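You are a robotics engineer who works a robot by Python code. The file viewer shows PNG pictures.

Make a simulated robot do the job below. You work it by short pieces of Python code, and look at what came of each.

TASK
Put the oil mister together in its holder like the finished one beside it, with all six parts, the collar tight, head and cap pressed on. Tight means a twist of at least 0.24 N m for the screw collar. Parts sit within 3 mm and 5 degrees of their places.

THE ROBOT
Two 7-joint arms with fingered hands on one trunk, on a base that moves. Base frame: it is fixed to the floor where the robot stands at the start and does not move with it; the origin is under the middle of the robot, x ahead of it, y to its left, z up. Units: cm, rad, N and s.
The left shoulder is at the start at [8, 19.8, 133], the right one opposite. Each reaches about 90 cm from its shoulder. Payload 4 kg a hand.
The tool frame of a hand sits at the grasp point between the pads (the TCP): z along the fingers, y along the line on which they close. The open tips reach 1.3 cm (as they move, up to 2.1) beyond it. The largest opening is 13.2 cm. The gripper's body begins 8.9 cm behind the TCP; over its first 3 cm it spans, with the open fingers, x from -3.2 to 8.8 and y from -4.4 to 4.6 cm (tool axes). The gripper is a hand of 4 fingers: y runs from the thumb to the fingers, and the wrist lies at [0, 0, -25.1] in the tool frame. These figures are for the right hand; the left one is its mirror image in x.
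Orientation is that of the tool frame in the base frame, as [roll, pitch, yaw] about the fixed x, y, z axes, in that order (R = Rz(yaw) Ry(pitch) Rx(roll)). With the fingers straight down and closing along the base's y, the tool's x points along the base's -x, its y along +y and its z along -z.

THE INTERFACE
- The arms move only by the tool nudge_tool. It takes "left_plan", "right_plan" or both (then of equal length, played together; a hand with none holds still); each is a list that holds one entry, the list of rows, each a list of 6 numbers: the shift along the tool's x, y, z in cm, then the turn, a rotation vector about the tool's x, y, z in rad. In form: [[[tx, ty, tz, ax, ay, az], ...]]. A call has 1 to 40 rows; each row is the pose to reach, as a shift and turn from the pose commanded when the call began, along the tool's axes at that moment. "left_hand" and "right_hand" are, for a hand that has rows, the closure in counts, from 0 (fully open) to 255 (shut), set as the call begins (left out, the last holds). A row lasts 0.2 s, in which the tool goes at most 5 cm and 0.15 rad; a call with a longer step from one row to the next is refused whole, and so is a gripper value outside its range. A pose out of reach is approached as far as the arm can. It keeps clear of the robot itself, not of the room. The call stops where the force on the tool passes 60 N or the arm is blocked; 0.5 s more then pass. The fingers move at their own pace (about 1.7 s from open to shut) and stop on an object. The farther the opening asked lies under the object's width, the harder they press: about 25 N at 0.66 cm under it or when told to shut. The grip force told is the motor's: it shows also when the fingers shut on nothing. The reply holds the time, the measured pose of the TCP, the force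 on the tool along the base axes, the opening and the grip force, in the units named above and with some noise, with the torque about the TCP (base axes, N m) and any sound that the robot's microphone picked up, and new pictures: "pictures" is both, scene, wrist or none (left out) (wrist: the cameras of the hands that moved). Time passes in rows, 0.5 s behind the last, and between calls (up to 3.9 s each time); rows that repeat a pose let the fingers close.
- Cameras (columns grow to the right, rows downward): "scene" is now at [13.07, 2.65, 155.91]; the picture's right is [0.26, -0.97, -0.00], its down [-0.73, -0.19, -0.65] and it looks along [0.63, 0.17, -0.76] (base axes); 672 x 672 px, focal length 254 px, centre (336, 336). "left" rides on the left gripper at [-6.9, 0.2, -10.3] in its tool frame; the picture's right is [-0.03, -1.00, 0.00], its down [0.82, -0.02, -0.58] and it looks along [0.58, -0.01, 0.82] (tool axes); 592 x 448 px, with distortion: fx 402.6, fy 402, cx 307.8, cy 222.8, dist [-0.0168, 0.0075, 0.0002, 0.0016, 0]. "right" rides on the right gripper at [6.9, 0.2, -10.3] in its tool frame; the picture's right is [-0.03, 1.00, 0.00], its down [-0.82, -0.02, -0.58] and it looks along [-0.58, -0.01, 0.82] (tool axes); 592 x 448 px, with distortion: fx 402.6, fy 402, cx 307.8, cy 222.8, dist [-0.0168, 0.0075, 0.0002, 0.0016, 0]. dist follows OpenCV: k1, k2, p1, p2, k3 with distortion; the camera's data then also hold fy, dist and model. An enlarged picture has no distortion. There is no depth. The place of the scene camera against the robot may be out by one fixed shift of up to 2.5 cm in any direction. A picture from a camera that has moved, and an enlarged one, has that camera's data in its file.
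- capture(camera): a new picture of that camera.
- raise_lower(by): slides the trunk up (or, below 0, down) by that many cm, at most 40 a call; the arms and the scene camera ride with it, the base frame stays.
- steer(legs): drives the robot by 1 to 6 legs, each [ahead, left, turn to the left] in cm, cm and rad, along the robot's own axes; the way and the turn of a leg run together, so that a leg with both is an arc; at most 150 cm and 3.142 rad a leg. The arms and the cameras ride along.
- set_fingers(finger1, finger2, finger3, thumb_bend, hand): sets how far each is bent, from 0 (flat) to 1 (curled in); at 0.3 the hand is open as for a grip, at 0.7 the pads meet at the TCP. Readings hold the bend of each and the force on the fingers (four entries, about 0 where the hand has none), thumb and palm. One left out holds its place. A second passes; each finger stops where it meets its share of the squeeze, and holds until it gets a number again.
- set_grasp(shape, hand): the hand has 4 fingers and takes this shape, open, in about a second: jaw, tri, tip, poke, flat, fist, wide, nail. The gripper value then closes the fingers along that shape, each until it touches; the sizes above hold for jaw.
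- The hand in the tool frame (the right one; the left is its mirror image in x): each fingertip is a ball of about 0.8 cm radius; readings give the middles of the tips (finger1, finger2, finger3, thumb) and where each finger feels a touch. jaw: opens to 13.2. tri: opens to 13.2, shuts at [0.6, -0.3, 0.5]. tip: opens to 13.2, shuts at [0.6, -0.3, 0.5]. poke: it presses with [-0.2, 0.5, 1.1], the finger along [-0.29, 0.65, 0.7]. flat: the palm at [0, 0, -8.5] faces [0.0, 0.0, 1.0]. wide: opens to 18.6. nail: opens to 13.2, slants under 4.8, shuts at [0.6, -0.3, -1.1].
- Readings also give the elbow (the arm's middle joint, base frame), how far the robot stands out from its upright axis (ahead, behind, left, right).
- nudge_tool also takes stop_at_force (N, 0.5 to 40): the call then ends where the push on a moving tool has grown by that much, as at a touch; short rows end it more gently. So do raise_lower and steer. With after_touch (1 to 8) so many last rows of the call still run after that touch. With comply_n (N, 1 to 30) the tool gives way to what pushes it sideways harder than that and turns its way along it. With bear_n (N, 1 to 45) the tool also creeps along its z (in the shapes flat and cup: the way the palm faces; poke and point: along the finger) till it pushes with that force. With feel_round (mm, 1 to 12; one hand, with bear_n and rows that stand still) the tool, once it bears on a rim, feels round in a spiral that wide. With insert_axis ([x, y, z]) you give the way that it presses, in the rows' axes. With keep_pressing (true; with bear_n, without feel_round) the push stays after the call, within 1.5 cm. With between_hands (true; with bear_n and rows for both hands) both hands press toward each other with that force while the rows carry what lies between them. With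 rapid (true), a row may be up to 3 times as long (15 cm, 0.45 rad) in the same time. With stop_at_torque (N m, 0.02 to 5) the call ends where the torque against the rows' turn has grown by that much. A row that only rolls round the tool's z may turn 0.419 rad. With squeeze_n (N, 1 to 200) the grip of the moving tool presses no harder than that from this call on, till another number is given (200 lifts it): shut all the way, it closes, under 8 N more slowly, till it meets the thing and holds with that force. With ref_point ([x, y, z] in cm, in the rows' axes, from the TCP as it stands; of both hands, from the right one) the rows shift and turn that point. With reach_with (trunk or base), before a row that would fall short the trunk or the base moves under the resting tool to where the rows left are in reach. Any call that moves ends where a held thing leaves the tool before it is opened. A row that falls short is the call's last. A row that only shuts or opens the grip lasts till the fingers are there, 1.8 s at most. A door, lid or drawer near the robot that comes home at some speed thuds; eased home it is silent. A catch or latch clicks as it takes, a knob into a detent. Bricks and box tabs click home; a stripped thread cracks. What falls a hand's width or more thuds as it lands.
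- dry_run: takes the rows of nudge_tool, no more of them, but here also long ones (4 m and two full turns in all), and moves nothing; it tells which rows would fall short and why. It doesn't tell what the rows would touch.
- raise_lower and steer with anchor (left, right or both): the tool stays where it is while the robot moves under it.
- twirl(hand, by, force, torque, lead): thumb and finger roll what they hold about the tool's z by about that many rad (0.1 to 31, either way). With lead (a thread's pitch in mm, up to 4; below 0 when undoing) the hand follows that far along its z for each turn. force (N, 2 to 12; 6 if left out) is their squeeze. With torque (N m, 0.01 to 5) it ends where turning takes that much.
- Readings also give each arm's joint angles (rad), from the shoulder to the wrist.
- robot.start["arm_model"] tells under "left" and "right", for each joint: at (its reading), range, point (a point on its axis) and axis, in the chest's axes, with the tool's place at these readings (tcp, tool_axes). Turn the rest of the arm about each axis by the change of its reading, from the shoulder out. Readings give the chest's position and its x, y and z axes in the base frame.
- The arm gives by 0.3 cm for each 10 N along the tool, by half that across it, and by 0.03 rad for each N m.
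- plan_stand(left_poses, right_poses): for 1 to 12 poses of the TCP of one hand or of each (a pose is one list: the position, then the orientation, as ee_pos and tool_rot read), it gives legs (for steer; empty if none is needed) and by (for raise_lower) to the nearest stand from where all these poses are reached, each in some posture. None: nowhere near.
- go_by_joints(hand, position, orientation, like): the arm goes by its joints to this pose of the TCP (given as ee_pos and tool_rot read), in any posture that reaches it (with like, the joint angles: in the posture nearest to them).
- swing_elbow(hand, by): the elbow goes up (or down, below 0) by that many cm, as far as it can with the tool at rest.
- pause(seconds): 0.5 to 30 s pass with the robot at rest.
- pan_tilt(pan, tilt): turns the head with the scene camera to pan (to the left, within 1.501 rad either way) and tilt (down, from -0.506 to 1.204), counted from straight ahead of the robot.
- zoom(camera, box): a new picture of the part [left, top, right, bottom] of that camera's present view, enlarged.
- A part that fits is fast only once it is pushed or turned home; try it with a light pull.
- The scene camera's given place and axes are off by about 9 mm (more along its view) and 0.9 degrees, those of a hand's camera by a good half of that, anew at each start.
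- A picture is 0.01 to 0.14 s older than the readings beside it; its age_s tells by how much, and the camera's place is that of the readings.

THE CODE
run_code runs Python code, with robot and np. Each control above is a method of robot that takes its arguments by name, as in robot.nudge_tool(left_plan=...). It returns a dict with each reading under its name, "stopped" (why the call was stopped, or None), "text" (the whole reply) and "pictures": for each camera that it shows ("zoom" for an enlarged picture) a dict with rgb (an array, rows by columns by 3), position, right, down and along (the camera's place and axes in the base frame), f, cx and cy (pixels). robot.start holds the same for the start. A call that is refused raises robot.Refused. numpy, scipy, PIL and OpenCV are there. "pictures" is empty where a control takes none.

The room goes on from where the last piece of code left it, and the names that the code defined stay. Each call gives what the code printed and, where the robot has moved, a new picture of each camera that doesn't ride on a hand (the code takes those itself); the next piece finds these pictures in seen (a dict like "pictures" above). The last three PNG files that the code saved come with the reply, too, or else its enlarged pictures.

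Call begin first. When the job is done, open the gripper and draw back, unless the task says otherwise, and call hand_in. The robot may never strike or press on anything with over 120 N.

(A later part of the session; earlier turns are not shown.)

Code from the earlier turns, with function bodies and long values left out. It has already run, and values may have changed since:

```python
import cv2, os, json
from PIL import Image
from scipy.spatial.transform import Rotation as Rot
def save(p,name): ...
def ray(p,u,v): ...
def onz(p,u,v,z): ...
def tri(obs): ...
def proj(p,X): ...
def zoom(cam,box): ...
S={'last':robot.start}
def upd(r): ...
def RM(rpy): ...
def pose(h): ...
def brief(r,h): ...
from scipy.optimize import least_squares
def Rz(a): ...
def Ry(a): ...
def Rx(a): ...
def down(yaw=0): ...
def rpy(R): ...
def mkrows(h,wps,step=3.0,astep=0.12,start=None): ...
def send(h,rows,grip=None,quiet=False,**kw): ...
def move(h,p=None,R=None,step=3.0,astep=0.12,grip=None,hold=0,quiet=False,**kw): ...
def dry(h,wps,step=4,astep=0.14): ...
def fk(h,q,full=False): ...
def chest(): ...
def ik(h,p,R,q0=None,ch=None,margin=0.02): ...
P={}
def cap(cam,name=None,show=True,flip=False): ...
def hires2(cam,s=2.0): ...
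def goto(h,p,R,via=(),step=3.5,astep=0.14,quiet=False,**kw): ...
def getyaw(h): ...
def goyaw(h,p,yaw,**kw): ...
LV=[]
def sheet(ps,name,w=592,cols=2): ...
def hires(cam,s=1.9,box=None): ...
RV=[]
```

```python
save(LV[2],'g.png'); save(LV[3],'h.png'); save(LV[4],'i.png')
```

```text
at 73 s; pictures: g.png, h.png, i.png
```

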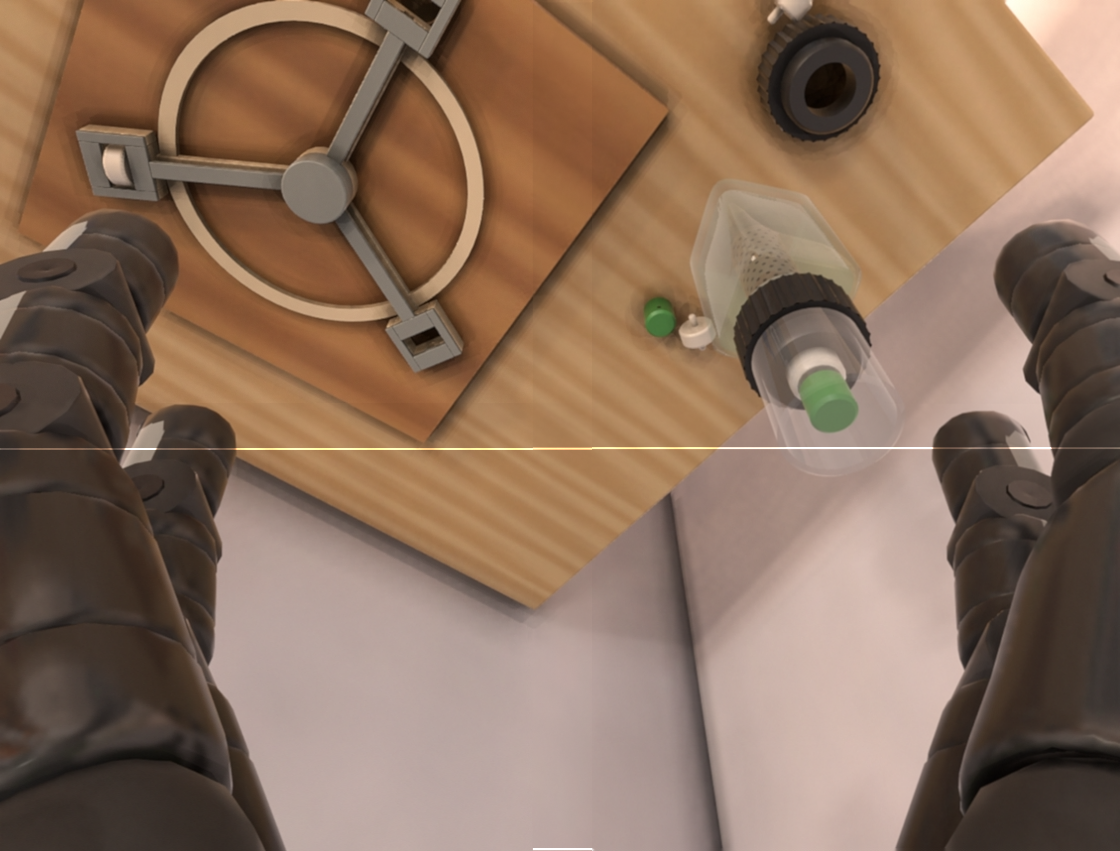

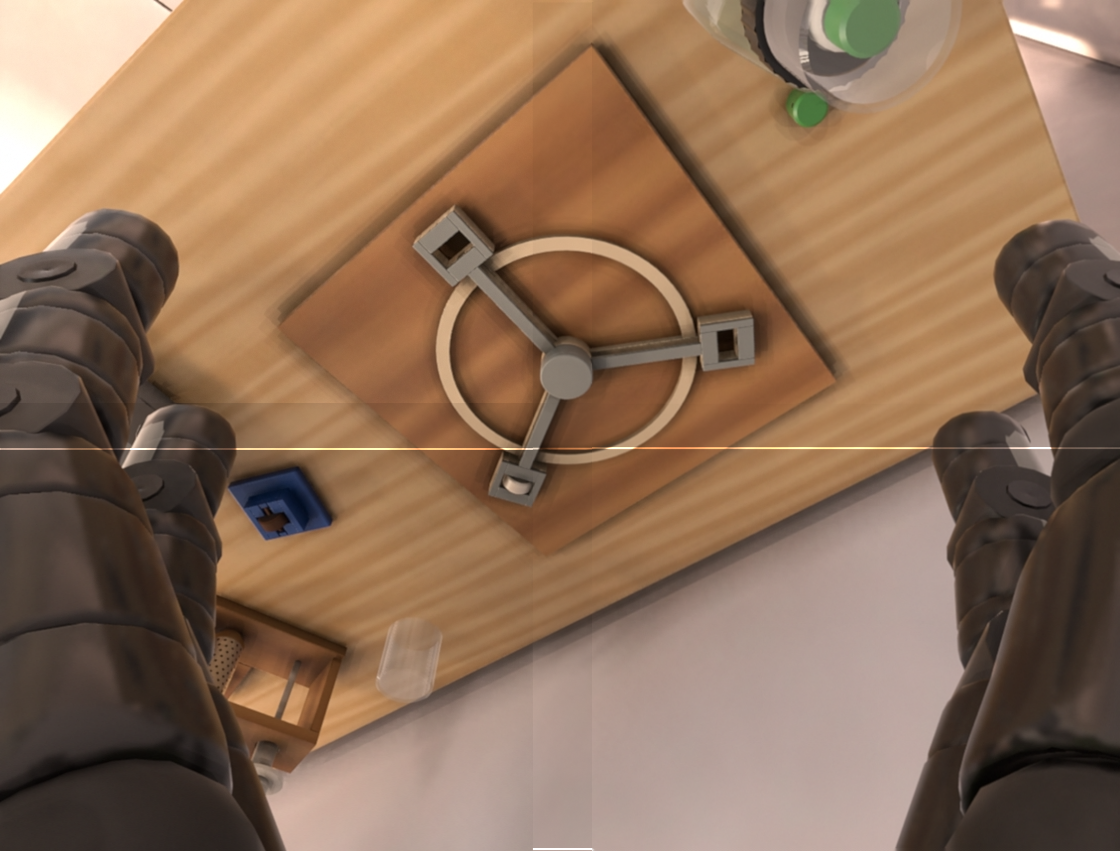

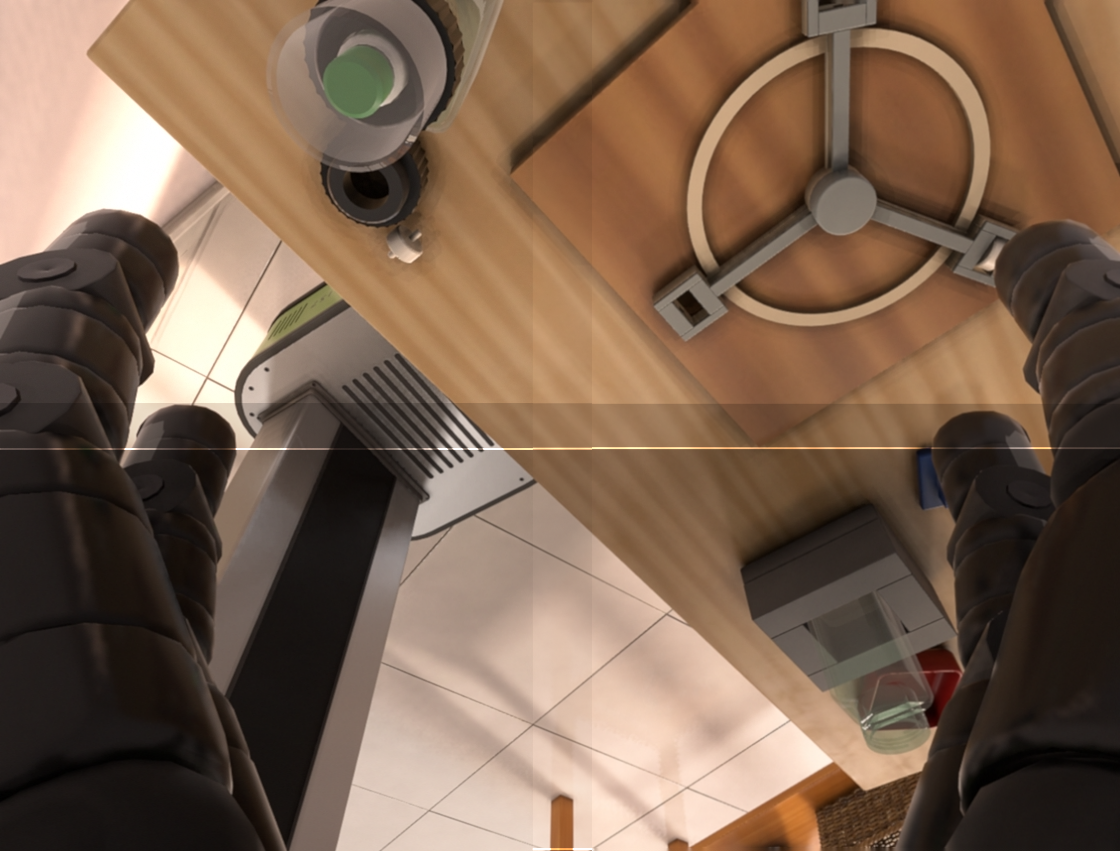

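```python
OBS=[
(RV[4],dict(H1=(465,137),H2=(748,104),H3=(745,354),H4=(512,377),B1=(654,434),B2=(740,451),B3=(773,374),K1=(418,598),K2=(497,573),K3=(590,694),F=(478,661),stem=(526,781),T2=(250,692),BD1=(944,221),BD4=(907,574),G1=(349,535))),
(RV[5],dict(H1=(339,210),H3=(711,199),H4=(538,366),B1=(731,328),B2=(828,287),B3=(797,196),K1=(603,598),K2=(644,540),K3=(833,605),F=(678,630),stem=(789,718),T2=(595,737),G1=(557,570))),
(RV[6],dict(H2=(268,81),H3=(565,65),H4=(577,329),H1=(335,341),B1=(737,143),B2=(788,17),B4=(627,107),F=(894,463),K2=(799,400),K1=(818,480))),
(RV[1],dict(H4=(563,318),H1=(791,208),H2=(862,400),H3=(662,479),B1=(507,424),B2=(522,494),B3=(606,486),B4=(596,415),F=(250,446),Gc=(216,265),K1=(258,337),K2=(353,401),G1=(196,170),BD1=(775,527),BD4=(468,652),BD2=(893,720),BD3=(626,802),hub=(687,710),head=(818,792))),
(RV[2],dict(H4=(533,240),H1=(744,350),H3=(433,425),B1=(340,245),B2=(274,308),B3=(352,374),B4=(418,317),K2=(309,91),BD1=(435,527),BD2=(331,728),T4=(409,847),collar=(370,802))),
(RV[3],dict(H3=(383,213),H4=(645,167),H1=(672,396),H2=(451,426),B3=(320,86),B4=(443,109),BD1=(227,290))),
(RV[0],dict(H4=(767,196),H3=(999,169),B1=(860,285),B2=(942,303),B3=(987,220),B4=(902,199),F=(716,488),Gc=(609,421),stem=(761,604),T2=(411,577),K1=(650,432),K2=(735,399),G1=(544,396))),
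(LV[0],dict(BD2=(626,280),BD3=(225,372),hub=(304,122),head=(506,413),collar=(739,351),T4=(858,466),mhead=(625,606))),
(LV[1],dict(BD2=(640,252),head=(428,256),collar=(659,385),T4=(609,529),mhead=(491,523))),
(LV[2],dict(BD2=(668,113),BD3=(424,441),hub=(315,188),head=(660,322),collar=(827,86),T4=(1093,117),mhead=(834,412))),
(LV[3],dict(BD2=(592,47),BD3=(836,380),BD1=(279,326),BD4=(546,555),hub=(566,375),head=(808,111),B4=(229,486),B3=(298,469),B2=(332,524),B1=(266,540))),
(LV[4],dict(BD2=(511,175),BD1=(760,445),hub=(843,206),T4=(88,54),collar=(365,186),mhead=(353,89),H2=(754,622),H3=(896,552),H1=(822,690),H4=(955,636))),
]
def camRT(p):
    Rm=np.array([p['right'],p['down'],p['along']],float).T
    U,_,Vt=np.linalg.svd(Rm); return U@Vt, np.array(p['position'],float)
CAL={'left':np.zeros(6),'right':np.zeros(6)}
def corr(p,c=None,dv=None):
    """camera with mount correction c (camera frame: shift cm, rotvec) and view correction dv (base frame)"""
    if c is None: c=CAL[p['cam']]
    Rm,t=camRT(p); t=t+Rm@c[:3]; Rm=Rm@Rot.from_rotvec(c[3:6]).as_matrix()
    if dv is not None:
        D=Rot.from_rotvec(dv[3:]).as_matrix(); piv=p['tcp']; t=piv+D@(t-piv)+dv[:3]; Rm=D@Rm
    q=dict(p); q.update(position=t,right=Rm[:,0],down=Rm[:,1],along=Rm[:,2]); return q
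def bundle(OBS,extra=None,sv=0.08,sa=0.002):
    names=sorted({n for _,o in OBS for n in o}); 
    X0={n:tri([(p,*o[n]) for p,o in OBS if n in o])[0] for n in names}
    nv=len(OBS)
    def un(x): return {'left':x[:6],'right':x[6:12]}, x[12:12+6*nv].reshape(nv,6), dict(zip(names,x[12+6*nv:].reshape(-1,3)))
    def f(x,rep=False):
        C,V,X=un(x); res=[]
        for (p,o),dv in zip(OBS,V):
            q=corr(p,C[p['cam']],dv); e=proj(q,np.array([X[n] for n in o]))-np.array(list(o.values()))
            if rep: print(p['cam'],dv[:3],dv[3:]*1000,'rms',np.sqrt((e**2).mean()).round(2),{n:tuple(ee.round(1)) for n,ee in zip(o,e) if np.abs(ee).max()>2.5})
            res.append(e.ravel()/1.0); res.append(dv[:3]/sv); res.append(dv[3:]/sa)
        for c in C.values(): res.append(c[:3]/0.4); res.append(c[3:]/0.008)
        if extra: res.append(extra(C))
        return np.concatenate(res)
    x0=np.r_[np.zeros(12+6*nv),np.concatenate([X0[n] for n in names])]
    s=least_squares(f,x0,loss='soft_l1',f_scale=2.0,x_scale='jac'); f(s.x,True)
    return un(s.x)
C,V,X=bundle(OBS)
print(C)
for n in X: print(n,X[n])
```

```text
right [-0.068  0.046  0.012] [0.927 0.881 1.134] rms 0.72 {}
right [ 0.035 -0.007  0.024] [-0.101  0.236 -0.41 ] rms 0.67 {}
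right [-0.031  0.014 -0.031] [-0.649 -0.293  0.301] rms 0.87 {'H3': (np.float64(-3.1), np.float64(-0.3))}
right [0.022 0.031 0.069] [ 1.648 -1.133 -0.255] rms 0.66 {}
right [ 0.014  0.019 -0.   ] [ 0.456 -1.841 -0.369] rms 0.74 {}
right [ 0.009 -0.048 -0.006] [-1.832 -0.583 -0.827] rms 0.71 {}
right [ 0.013 -0.046 -0.071] [-0.164  0.589  0.827] rms 0.67 {}
left [-0.001 -0.072 -0.032] [-1.049 -0.49  -3.132] rms 0.65 {}
left [-0.033  0.032  0.028] [ 0.367  0.336 -0.241] rms 0.79 {}
left [0.001 0.    0.041] [0.436 0.345 1.985] rms 0.91 {}
left [ 0.047  0.004 -0.085] [0.974 0.789 0.458] rms 0.68 {}
left [-0.012  0.021  0.044] [-1.526  1.042 -0.121] rms 1.04 {}
{'left': array([ 0.002,  0.199,  0.018, -0.004, -0.002,  0.012]), 'right': array([ 0.017, -0.098,  0.027,  0.007,  0.008, -0.002])}
B1 [71.68   0.132 86.343]
B2 [73.074  5.48  86.321]
B3 [67.776  6.859 86.291]
B4 [66.399  1.502 86.33 ]
BD1 [58.524 14.089 86.893]
BD2 [54.761 38.688 86.931]
BD3 [79.765 42.583 86.817]
BD4 [83.55  17.909 86.829]
F [78.19  -9.906 97.691]
G1 [ 79.146 -19.647  86.588]
Gc [ 80.695 -15.388  87.569]
H1 [53.026 -8.612 91.213]
H2 [51.984  2.786 91.311]
H3 [63.382  3.908 91.235]
H4 [64.501 -7.474 91.218]
K1 [ 76.48  -13.329  94.722]
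K2 [74.53  -8.816 94.711]
K3 [85.448 -4.015 94.604]
T2 [ 97.339 -31.613  85.388]
T4 [39.652 54.957 85.584]
collar [48.666 42.68  89.253]
head [62.888 46.949 87.302]
hub [69.433 28.26  88.904]
mhead [ 56.067  47.082 103.439]
stem [ 83.718  -7.515 101.089]
at 73 s; pictures: none, as the robot has not moved
```

```python
CAL.update(C); W=dict(X)
for (p,o),dv in zip(OBS,V): p['dv']=dv
def cc(p): return corr(p,None,p.get('dv'))
def circle3(c,r,n=(0,0,1),N=72):
    n=np.array(n,float); n/=np.linalg.norm(n); a=np.cross(n,[1,0,0.01]) if abs(n[0])<0.9 else np.cross(n,[0,1,0]); a/=np.linalg.norm(a); b=np.cross(n,a)
    t=np.linspace(0,2*np.pi,N,endpoint=False); return np.array(c)+r*(np.cos(t)[:,None]*a+np.sin(t)[:,None]*b)
def ballout(q,c,r):
    d=np.array(c)-q['position']; L=np.linalg.norm(d); return circle3(np.array(c)-d/L*r*r/L, r*np.sqrt(1-r*r/L/L), d)
def draw(q,curves,img=None,col=(0,255,255),dots=True):
    img=np.ascontiguousarray(q['rgb']).copy() if img is None else img
    for cv_ in curves:
        uv=proj(q,cv_)
        for u,v in uv:
            if abs(u)<5000 and abs(v)<5000: cv2.circle(img,(int(round(u*16)),int(round(v*16))),12,col,-1,cv2.LINE_AA,4)
    return img
def tipsW(p): return p['tcp']+p['tips']@p['R'].T
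def saveim(img,n): Image.fromarray(img).save(n)
r=send('right',[[0]*6]*3,grip=190); r=send('left',[[0]*6]*3,grip=190)
upd(robot.pause(seconds=0.5))
TP={}
for h in ['right','left']:
    p=hires(h,3.5,[150,80,460,320]); TP[h]=p; q=corr(p)
    print(p['tips'])
    saveim(draw(q,[ballout(q,c,0.8) for c in tipsW(p)]),h+'.png')
```

```text
right t 75.7 pos [64.16, 2.06, 112.92] rot [3.139, -0.007, 1.641] F [-0.4, 0.1, 0.1] T [-0.02, 0.02, 0.01] w 3.34 gf 0.0 stopped None
left t 79.1 pos [63.77, 37.95, 115.87] rot [3.141, -0.004, -2.888] F [-0.2, 0.8, 0.0] T [-0.01, -0.04, -0.03] w 3.35 gf 0.0 stopped None
[[ 1.83  2.47  0.43]
 [-1.84  2.55  0.47]
 [-1.74 -2.35  0.51]
 [ 1.77 -2.46  0.46]]
[[-1.81  2.52  0.46]
 [ 1.78  2.45  0.49]
 [ 1.78 -2.51  0.48]
 [-1.76 -2.47  0.52]]
at 80 s; pictures: scene, right.png, left.png
```

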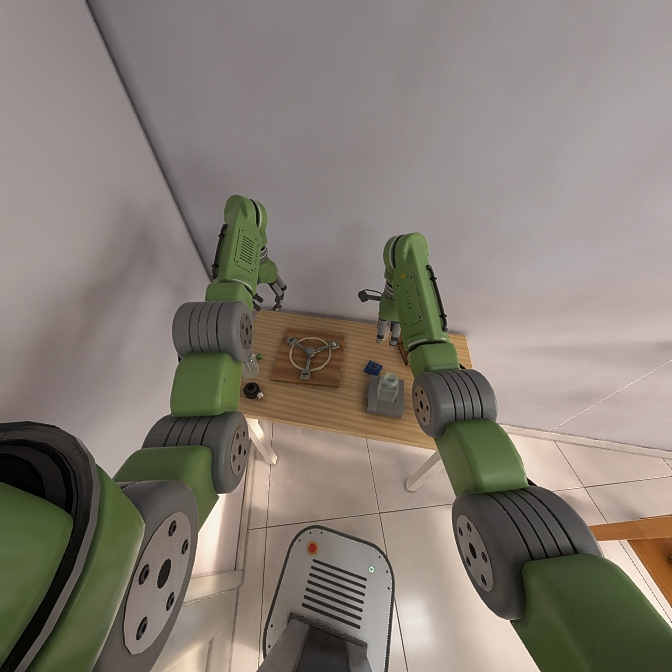

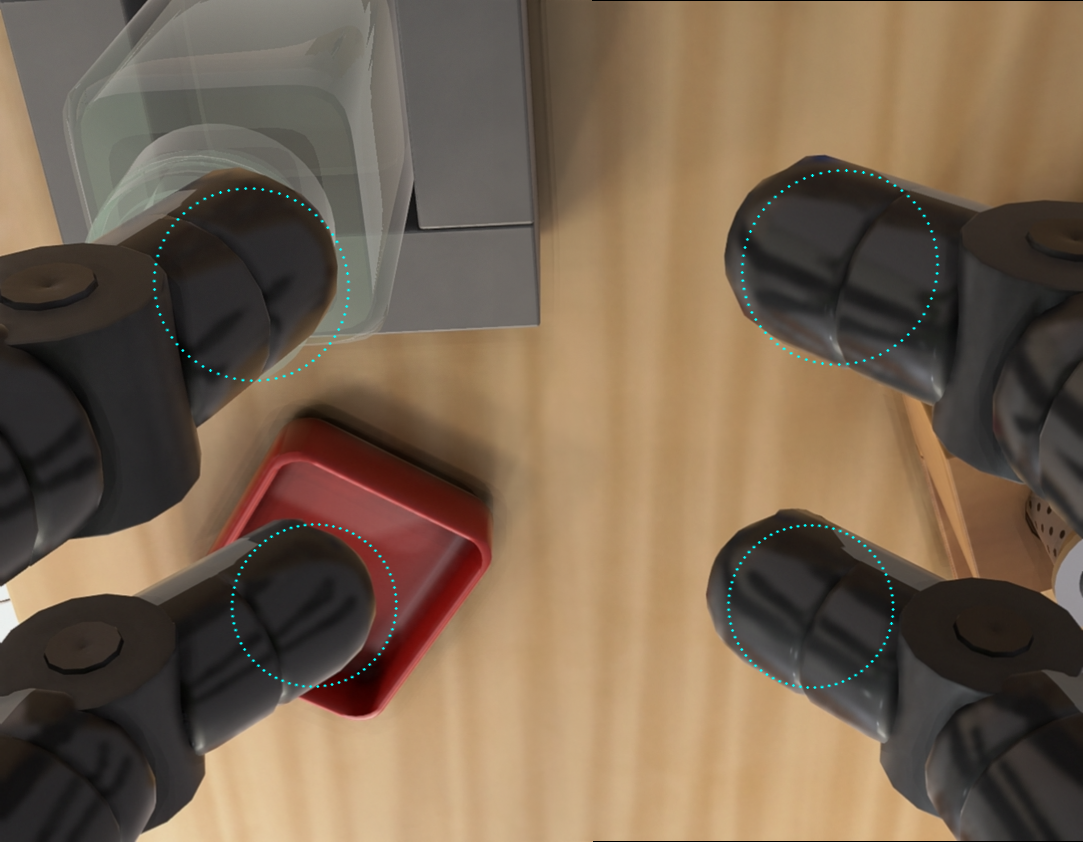

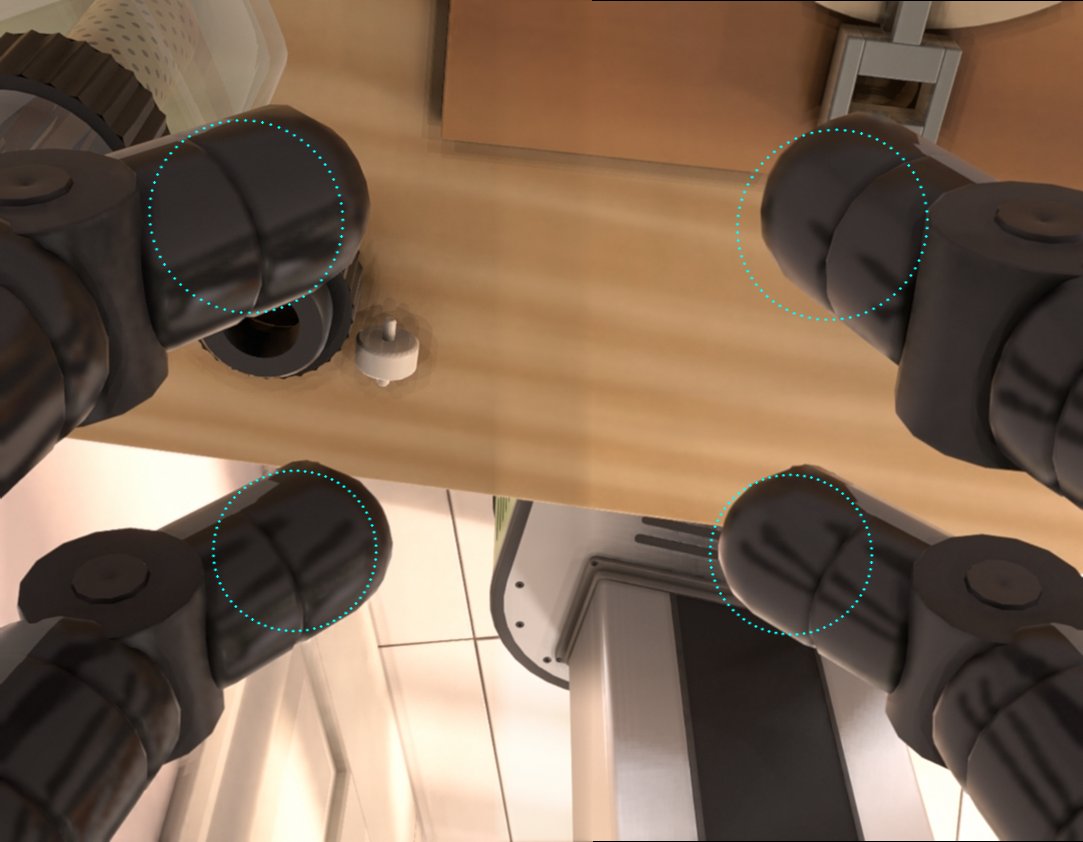

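```python
TO={'right':[((1.8,-2.47,0.5),(240,270)),((1.8,2.47,0.5),(823,257)),((-1.8,-2.47,0.5),(293,602)),((-1.8,2.47,0.5),(789,595))],
    'left':[((-1.8,2.475,0.5),(272,205)),((-1.8,-2.475,0.5),(856,212)),((1.8,2.475,0.5),(310,545)),((1.8,-2.475,0.5),(798,548))]}
def extra(C):
    res=[]
    for h in TO:
        p=TP[h]; q=corr(p,C[h])
        for t,uv in TO[h]: res.append((proj(q,p['tcp']+p['R']@np.array(t))[0]-uv)/2.5)
    return np.concatenate(res)
C,V,X=bundle(OBS,extra)
print(C, extra(C)*2.5)
CAL.update(C); W=dict(X)
for (p,o),dv in zip(OBS,V): p['dv']=dv
for n in X: print(n,X[n])
```

```text
right [-0.074  0.009  0.016] [1.315 0.814 1.25 ] rms 0.71 {}
right [-0.003 -0.008  0.03 ] [-0.369  0.092 -0.351] rms 0.66 {}
right [-0.066  0.04  -0.034] [-0.278  0.033  0.105] rms 0.95 {'H3': (np.float64(-3.5), np.float64(-0.3))}
right [0.067 0.009 0.063] [ 2.49  -1.032 -0.32 ] rms 0.67 {}
right [ 0.061  0.058 -0.002] [ 0.364 -2.204 -0.165] rms 0.67 {}
right [ 0.024  0.008 -0.019] [-1.375 -0.797 -1.141] rms 0.78 {}
right [ 0.012 -0.055 -0.065] [-0.04   0.492  0.788] rms 0.69 {}
left [-0.056 -0.099 -0.018] [-1.426 -0.343 -2.838] rms 0.79 {}
left [-0.068 -0.035  0.014] [-0.3    0.429  0.107] rms 0.81 {}
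left [-0.063  0.032  0.043] [0.099 0.112 2.113] rms 0.92 {}
left [ 0.065  0.05  -0.06 ] [1.052 0.445 0.31 ] rms 0.72 {}
left [ 0.111 -0.022  0.03 ] [-2.094  1.402 -1.23 ] rms 1.12 {}
{'left': array([-0.189,  0.292,  0.042, -0.003,  0.   ,  0.012]), 'right': array([ 0.143, -0.   ,  0.   ,  0.009,  0.006, -0.003])} [ 0.111  0.564  0.492  1.882  0.274 -0.096  1.603 -2.188 -0.416  1.819 -4.601  0.777 -1.963 -1.138  3.592 -1.064]
B1 [71.688  0.158 86.386]
B2 [73.081  5.503 86.365]
B3 [67.783  6.882 86.341]
B4 [66.406  1.529 86.375]
BD1 [58.536 14.102 86.956]
BD2 [54.784 38.656 86.977]
BD3 [79.756 42.565 86.857]
BD4 [83.543 17.914 86.869]
F [78.187 -9.864 97.759]
G1 [ 79.151 -19.622  86.65 ]
Gc [ 80.714 -15.358  87.614]
H1 [53.04  -8.591 91.281]
H2 [51.996  2.806 91.377]
H3 [63.387  3.925 91.305]
H4 [64.506 -7.45  91.293]
K1 [ 76.481 -13.288  94.787]
K2 [74.526 -8.782 94.78 ]
K3 [85.442 -3.984 94.647]
T2 [ 97.341 -31.598  85.426]
T4 [39.659 54.918 85.594]
collar [48.694 42.651 89.294]
head [62.897 46.916 87.339]
hub [69.442 28.248 88.973]
mhead [ 56.099  47.048 103.503]
stem [ 83.719  -7.47  101.139]
at 80 s; pictures: none, as the robot has not moved
```

```python
from scipy.ndimage import map_coordinates, gaussian_filter
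def prep(q,sig=1.0):
    key='_g%g'%sig
    if key not in q: q[key]=[gaussian_filter(np.asarray(q['rgb'])[...,k].astype(np.float32),sig) for k in range(3)]
    return q[key]
def edgesearch(q,pts3,win,sig=1.0,closed=True):
    uv=proj(q,pts3); t=np.roll(uv,-1,0)-np.roll(uv,1,0); t/=np.linalg.norm(t,axis=1)[:,None]+1e-9; n=np.c_[t[:,1],-t[:,0]]
    s=np.arange(-win,win+0.01,0.5); xy=uv[:,None]+s[None,:,None]*n[:,None]
    g=prep(q,sig); pr=np.stack([map_coordinates(c,[xy[...,1]-0.5,xy[...,0]-0.5],order=1,mode='nearest') for c in g],-1)
    d=np.linalg.norm(np.gradient(pr,axis=1),axis=-1)
    d=d*np.exp(-0.5*(s/(win*0.9))**2)[None]
    k=d.argmax(1); H,Wd=q['rgb'].shape[:2]
    ok=(k>0)&(k<len(s)-1)&(uv[:,0]>3)&(uv[:,0]<Wd-3)&(uv[:,1]>3)&(uv[:,1]<H-3)
    return uv+s[k][:,None]*n,n,d.max(1)*ok
def fitcircle(qs,c,r,wins=(6,4,2.5),fix=(),arc=None,N=90,normal=(0,0,1),sig=1.0,verbose=True):
    """arc: (from,to) degrees relative to the direction towards the camera"""
    x=np.r_[c,r].astype(float); free=[i for i,k in enumerate('xyzr') if k not in fix]
    for win in wins:
        D=[]
        for q in qs:
            pts=circle3(x[:3],x[3],normal,N); e,n,w=edgesearch(q,pts,win,sig)
            if arc is not None:
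                v=q['position']-x[:3]; a=np.arctan2((pts-x[:3])[:,1],(pts-x[:3])[:,0])-np.arctan2(v[1],v[0]); a=np.degrees(np.abs((a+np.pi)%(2*np.pi)-np.pi))
                w=w*((a>=arc[0])&(a<=arc[1]))
            if (w>0).sum()<5: continue
            w=np.minimum(w/np.percentile(w[w>0],60),1); D.append((q,e,n,w))
        def f(y):
            xx=x.copy(); xx[free]=y
            return np.concatenate([((proj(q,circle3(xx[:3],xx[3],normal,N))-e)*n).sum(1)*w for q,e,n,w in D])
        s=least_squares(f,x[free],loss='cauchy',f_scale=0.8); x[free]=s.x
    if verbose: print('circle',x,'med',np.median(np.abs(s.fun[s.fun!=0])).round(2))
    return x
def crop(q,curves,c,half=3.5,size=400,raw=False):
    uv=proj(q,np.array(c,float))[0]; d=np.dot(np.array(c)-q['position'],q['along']); hp=half*q['f']/d; k=size/(2*hp)
    M=np.array([[k,0,-(uv[0]-hp)*k+(k-1)*0.5],[0,k,-(uv[1]-hp)*k+(k-1)*0.5]])
    img=cv2.warpAffine(np.ascontiguousarray(q['rgb']),M,(size,size),flags=cv2.INTER_CUBIC)
    q2=dict(position=q['position'],right=q['right'],down=q['down'],along=q['along'],f=q['f']*k,cx=(q['cx']-(uv[0]-hp))*k,cy=(q['cy']-(uv[1]-hp))*k,rgb=img)
    if raw: return q2
    return draw(q2,curves)
def grid(ims,name,cols=3):
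    ims=list(ims)
    while len(ims)%cols: ims.append(np.zeros_like(ims[0]))
    saveim(np.vstack([np.hstack(ims[i:i+cols]) for i in range(0,len(ims),cols)]),name)
RQ=[cc(p) for p in RV]; LQ=[cc(p) for p in LV[:5]]
fo=fitcircle([RQ[i] for i in (0,1,4,5,6)],W['F'],1.5)
fi=fitcircle([RQ[i] for i in (0,1,4,5,6)],W['F'],1.0)
go=fitcircle([RQ[i] for i in (0,1)],W['Gc'],1.7)
gi=fitcircle([RQ[i] for i in (0,1)],W['Gc'],0.7)
print(tri([(RQ[4],626,352),(RQ[5],507,294),(RQ[6],393,304),(RQ[1],748,464),(RQ[2],584,503),(RQ[3],526,418),(RQ[0],976,99)]))
bc=tri([(RQ[4],626,352),(RQ[5],507,294),(RQ[6],393,304),(RQ[1],748,464),(RQ[2],584,503),(RQ[3],526,418),(RQ[0],976,99)])[0]
bo=fitcircle(RQ,bc,1.7,arc=(100,180)); bi=fitcircle(RQ,bc,1.35,arc=(0,90))
grid([crop(q,[circle3(x[:3],x[3]) for x in (bo,bi)],bc) for q in RQ[:6]],'a.png')
grid([crop(RQ[i],[circle3(x[:3],x[3]) for x in (fo,fi)],fo[:3]) for i in (0,1,4,5)]+[crop(RQ[i],[circle3(x[:3],x[3]) for x in (go,gi)],go[:3]) for i in (0,1)],'b.png')
```

```text
circle [77.974 -9.791 97.797  1.417] med 0.47
circle [78.179 -9.851 97.928  1.128] med 0.02
circle [ 80.428 -15.38   88.084   2.066] med 0.16
circle [ 80.409 -15.383  88.154   0.851] med 0.05
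(array([ 58.211,  -2.362, 100.078]), [0.05, 0.09, 0.12, 0.16, 0.05, 0.1, 0.03])
circle [ 58.241  -2.338 100.157   1.72 ] med 0.25
circle [ 58.247  -2.341 100.117   1.496] med 0.21
at 80 s; pictures: a.png, b.png
```

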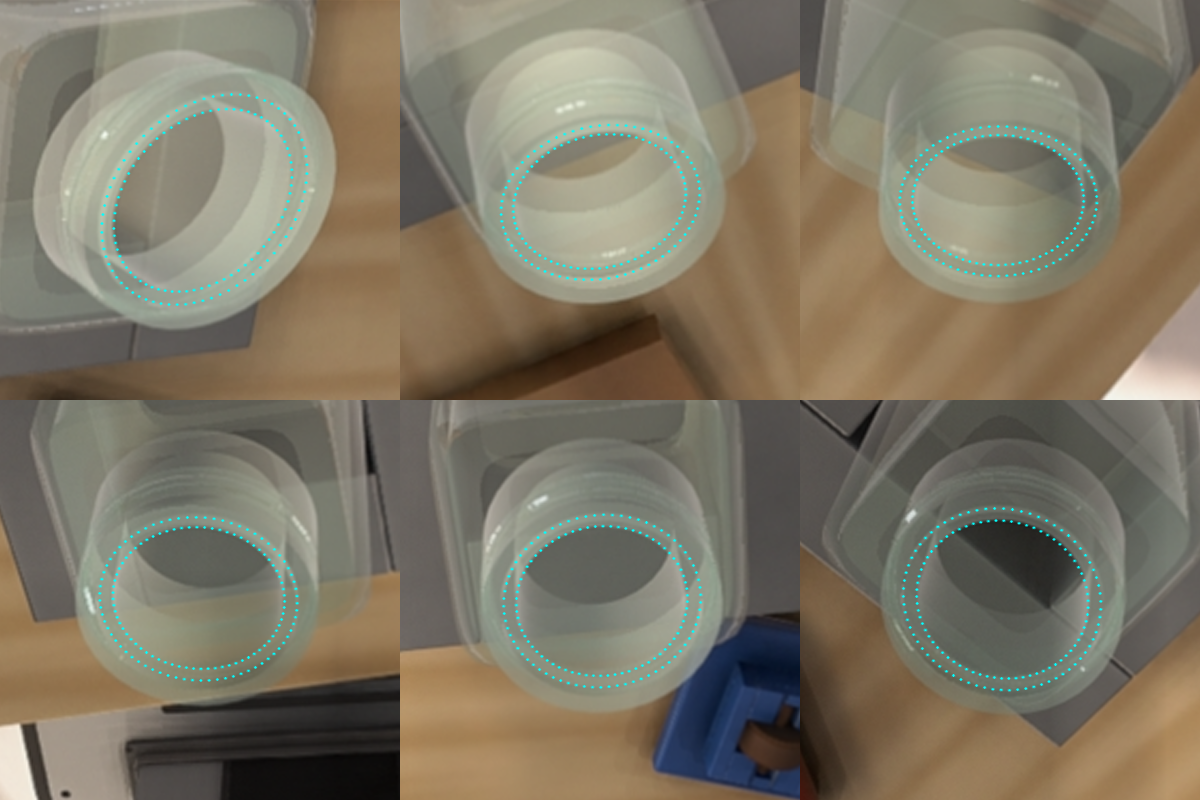

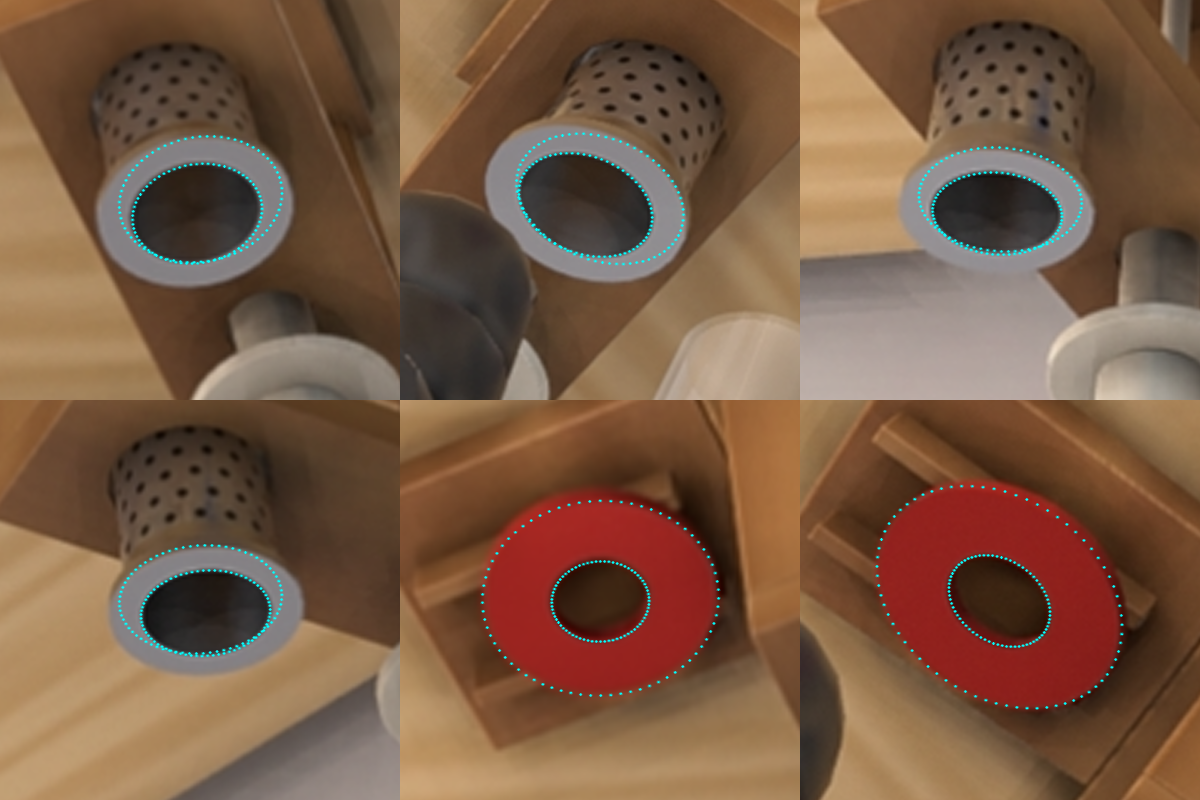

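```python
r=send('right',[[0]*6]*3,grip=0,quiet=True); r=send('left',[[0]*6]*3,grip=0,quiet=True)
NOM={'right':dict(p=[6.9,0.2,-10.3]),'left':dict(p=[-6.9,0.2,-10.3])}
def look(cam,X,half=4.0,s=None):
    """zoom around a world point; returns corrected view"""
    p=robot.capture(camera=cam)['pictures'][cam]; p['cam']=cam
    q=corr(p) if cam!='scene' else p
    uv=proj(q,np.array(X,float))[0]; d=np.dot(np.array(X)-q['position'],q['along']); hp=half*q['f']/d
    Wd,H=(672,672) if cam=='scene' else (592,448)
    hh=max(hp,H/12); hw=hh*Wd/H
    u=np.clip(uv[0],hw,Wd-hw); v=np.clip(uv[1],hh,H-hh)
    z=zoom(cam,[u-hw,v-hh,u+hw,v+hh]); z['cam']=cam
    if cam=='scene': return z
    z['tcp'],z['R']=pose(cam); z['tips']=np.array(S['last'][cam+'_fingertips']); z['raw']={k:z[k] for k in ['position','right','down','along']}
    return corr(z)
def big(img,k=2): return cv2.resize(np.ascontiguousarray(img),None,fx=k,fy=k,interpolation=cv2.INTER_CUBIC)
q=look('right',[58.24,-2.34,99.5],2.6); saveim(big(q['rgb']),'a.png')
q2=look('left',[56.1,47.05,99.5],6); saveim(big(q2['rgb']),'b.png')
```

```text
at 84 s; pictures: scene, a.png, b.png
```

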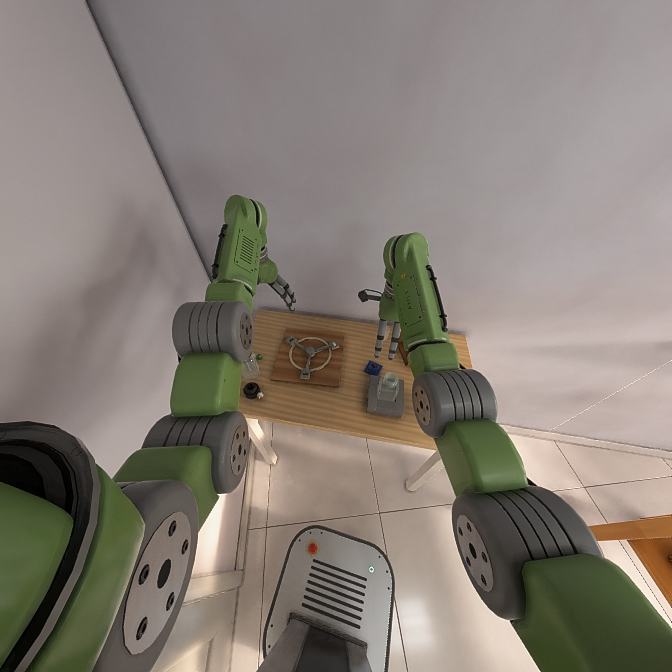

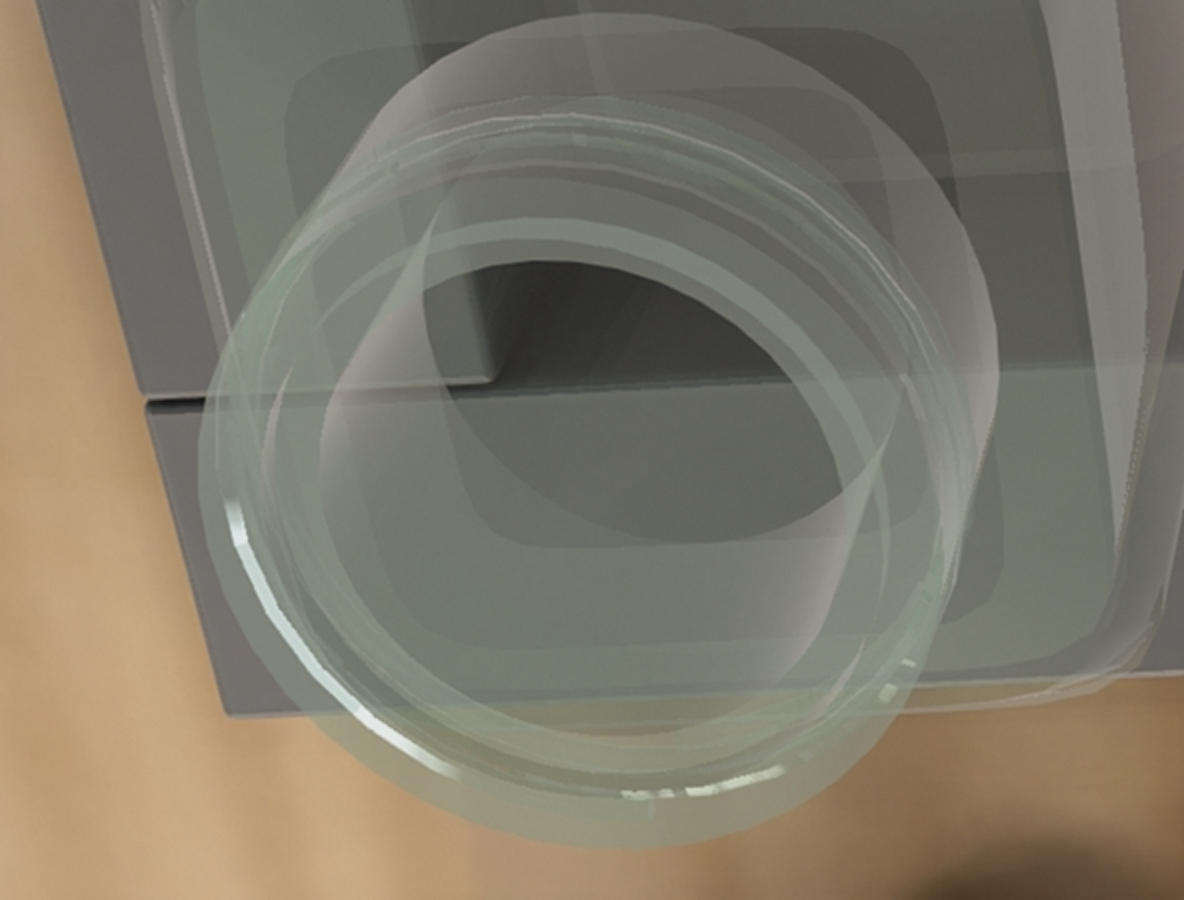

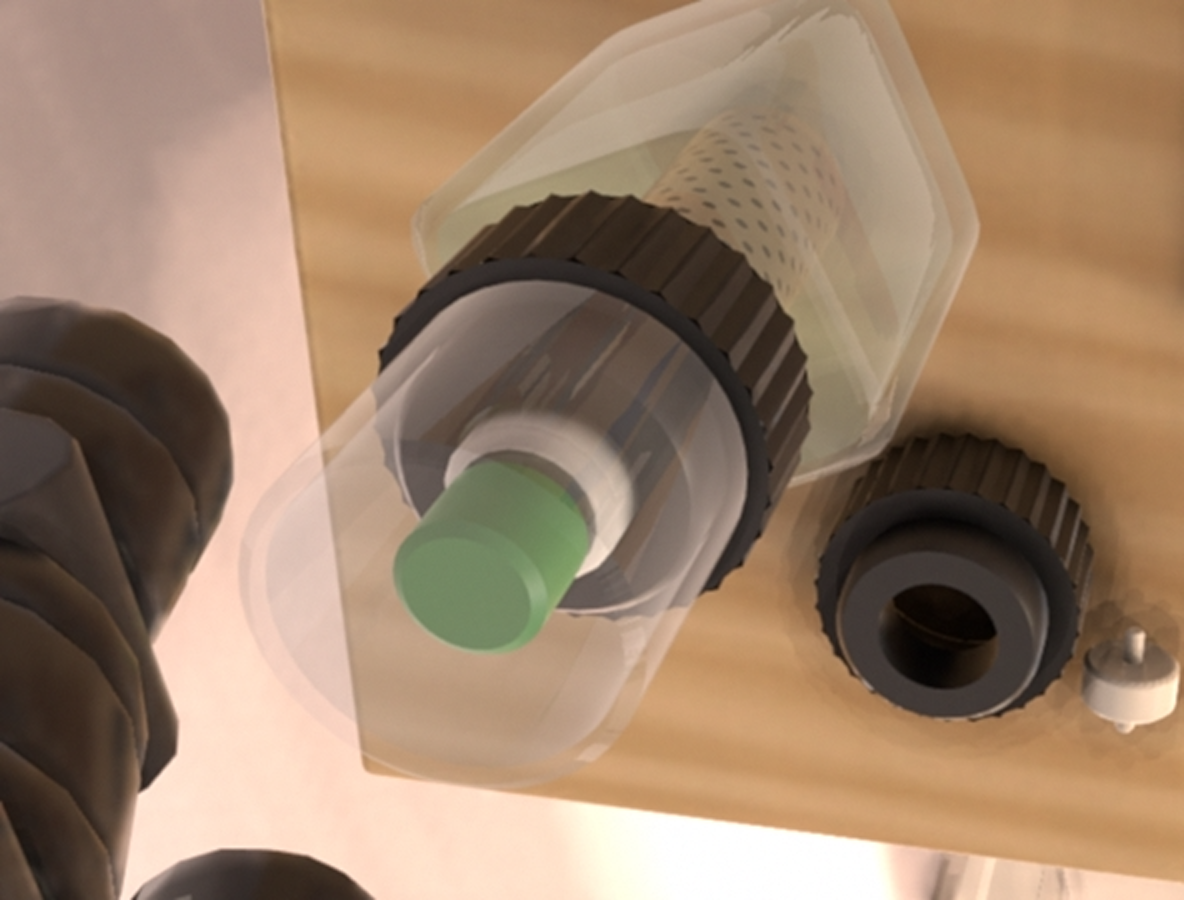

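```python
def lookR(h,az,pitch):
    t=np.radians(55-pitch); d=np.array([np.cos(az),np.sin(az),0]); zz=np.array([0,0,1.])
    zt=np.sin(t)*d-np.cos(t)*zz; xt=np.cos(t)*d+np.sin(t)*zz
    if h=='right': xt=-xt
    return np.c_[xt,np.cross(zt,xt),zt]
r=goyaw('left',(58,28,115),2.4)
r=goyaw('left',(56,28,114),4.4)
Rl=lookR('left',1.35,5)
print(dry('left',[((54,32,108),lookR('left',1.35,30)),((53,33,102),Rl)]))
print(ik('left',(53,33,102),Rl))
```

```text
left t 87.4 pos [58.03, 27.9, 115.17] rot [-3.138, -0.004, -0.739] F [0.7, -0.6, 0.4] T [0.01, 0.02, 0.03] w 13.11 gf 0.0 stopped None
left t 91.1 pos [55.99, 28.1, 114.04] rot [-3.138, 0.001, 1.255] F [0.3, -0.2, 0.3] T [0.03, 0.01, -0.02] w 13.11 gf 0.1 stopped None
every row is in reach
left fingertips at the last pose, as now bent (base frame): [[60.1, 30.6, 100.2], [60.7, 32.8, 103.0], [46.2, 36.1, 103.0], [45.7, 33.8, 100.2]]
(array([-0.139, -0.289,  1.145,  0.811,  1.657,  1.909,  2.402]), np.float64(7.780464646100376e-05))
at 91 s; pictures: scene
```

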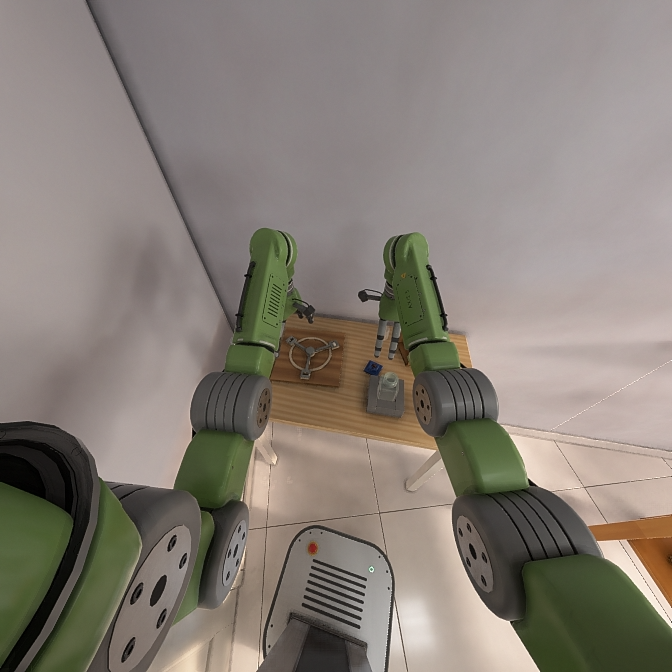

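```python
r=goyaw('right',(62,-16,114),0)
r=goto('left',(53,33,101),Rl,via=[((54,32,108),lookR('left',1.35,30))])
upd(robot.pause(seconds=0.5))
p=hires('left',3,[100,100,500,448]); P['modelside']=p; save(p,'a.png')
```

```text
right t 94.4 pos [62.02, -15.97, 114.15] rot [-3.14, -0.003, 3.141] F [0.1, 0.0, 0.4] T [0.0, 0.0, 0.01] w 13.15 gf 0.1 stopped None
left t 97.1 pos [53.11, 33.24, 101.05] rot [3.139, -0.875, 1.354] F [-0.6, 0.3, -0.4] T [0.0, -0.03, 0.01] w 13.13 gf 0.0 stopped None
at 98 s; pictures: scene, a.png
```

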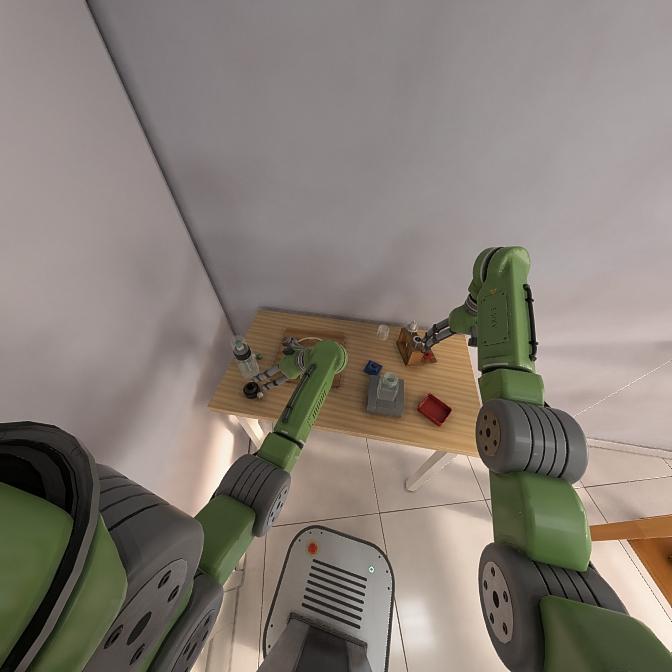

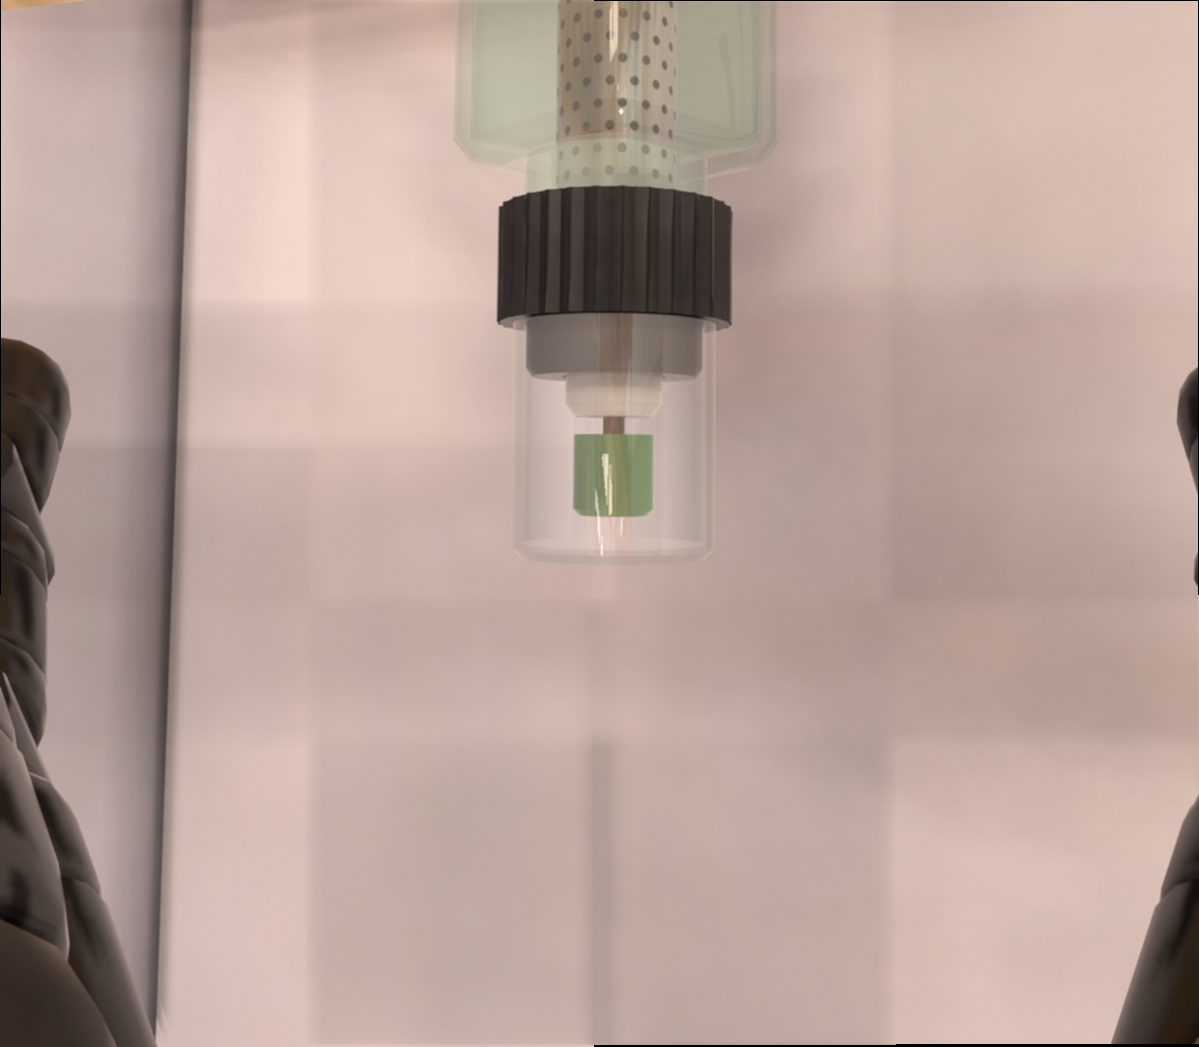

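```python
def elev(q,xy,z0,z1,half=4.0,k=80,ticks=True,curves=()):
    xy=np.array(xy[:2],float); d=xy-np.array(q['position'])[:2]; d/=np.linalg.norm(d); s=np.array([d[1],-d[0]])
    us=(np.arange(int(2*half*k))+0.5)/k-half; zs=z1-(np.arange(int((z1-z0)*k))+0.5)/k
    U,Z=np.meshgrid(us,zs); Xw=np.stack([xy[0]+U*s[0],xy[1]+U*s[1],Z],-1).reshape(-1,3)
    uv=proj(q,Xw).reshape(*U.shape,2).astype(np.float32)-0.5
    img=cv2.remap(np.ascontiguousarray(q['rgb']),uv[...,0],uv[...,1],cv2.INTER_CUBIC)
    if ticks:
        for z in np.arange(np.ceil(z0*2)/2,z1,0.5):
            y=int((z1-z)*k); L=22 if abs(z-round(z))<1e-6 else 10
            cv2.line(img,(0,y),(L,y),(0,0,255),1); cv2.line(img,(img.shape[1]-L,y),(img.shape[1],y),(0,0,255),1)
            if L>15: cv2.putText(img,'%d'%round(z),(24,y+5),0,0.45,(0,0,255),1)
        for u in np.arange(-np.floor(half),half+.01,1):
            x=int((u+half)*k); cv2.line(img,(x,0),(x,14),(0,0,255),1); cv2.line(img,(x,img.shape[0]-14),(x,img.shape[0]),(0,0,255),1)
        x=int(half*k)
        for y in range(0,img.shape[0],16): cv2.line(img,(x,y),(x,y+3),(255,0,0),1)
    print('elev: right dir',s,'cam',q['position'],'k',k,'centre px',half*k,'top z',z1)
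    return img
q=corr(P['modelside'])
saveim(elev(q,(56.1,47.05),93,106,4,80),'a.png')
p=hires('left',3,[100,0,500,140]); P['modelside2']=p; save(p,'b.png')
```

```text
elev: right dir [ 0.978 -0.207] cam [ 50.592  21.037 102.732] k 80 centre px 320 top z 106
at 98 s; pictures: a.png, b.png
```

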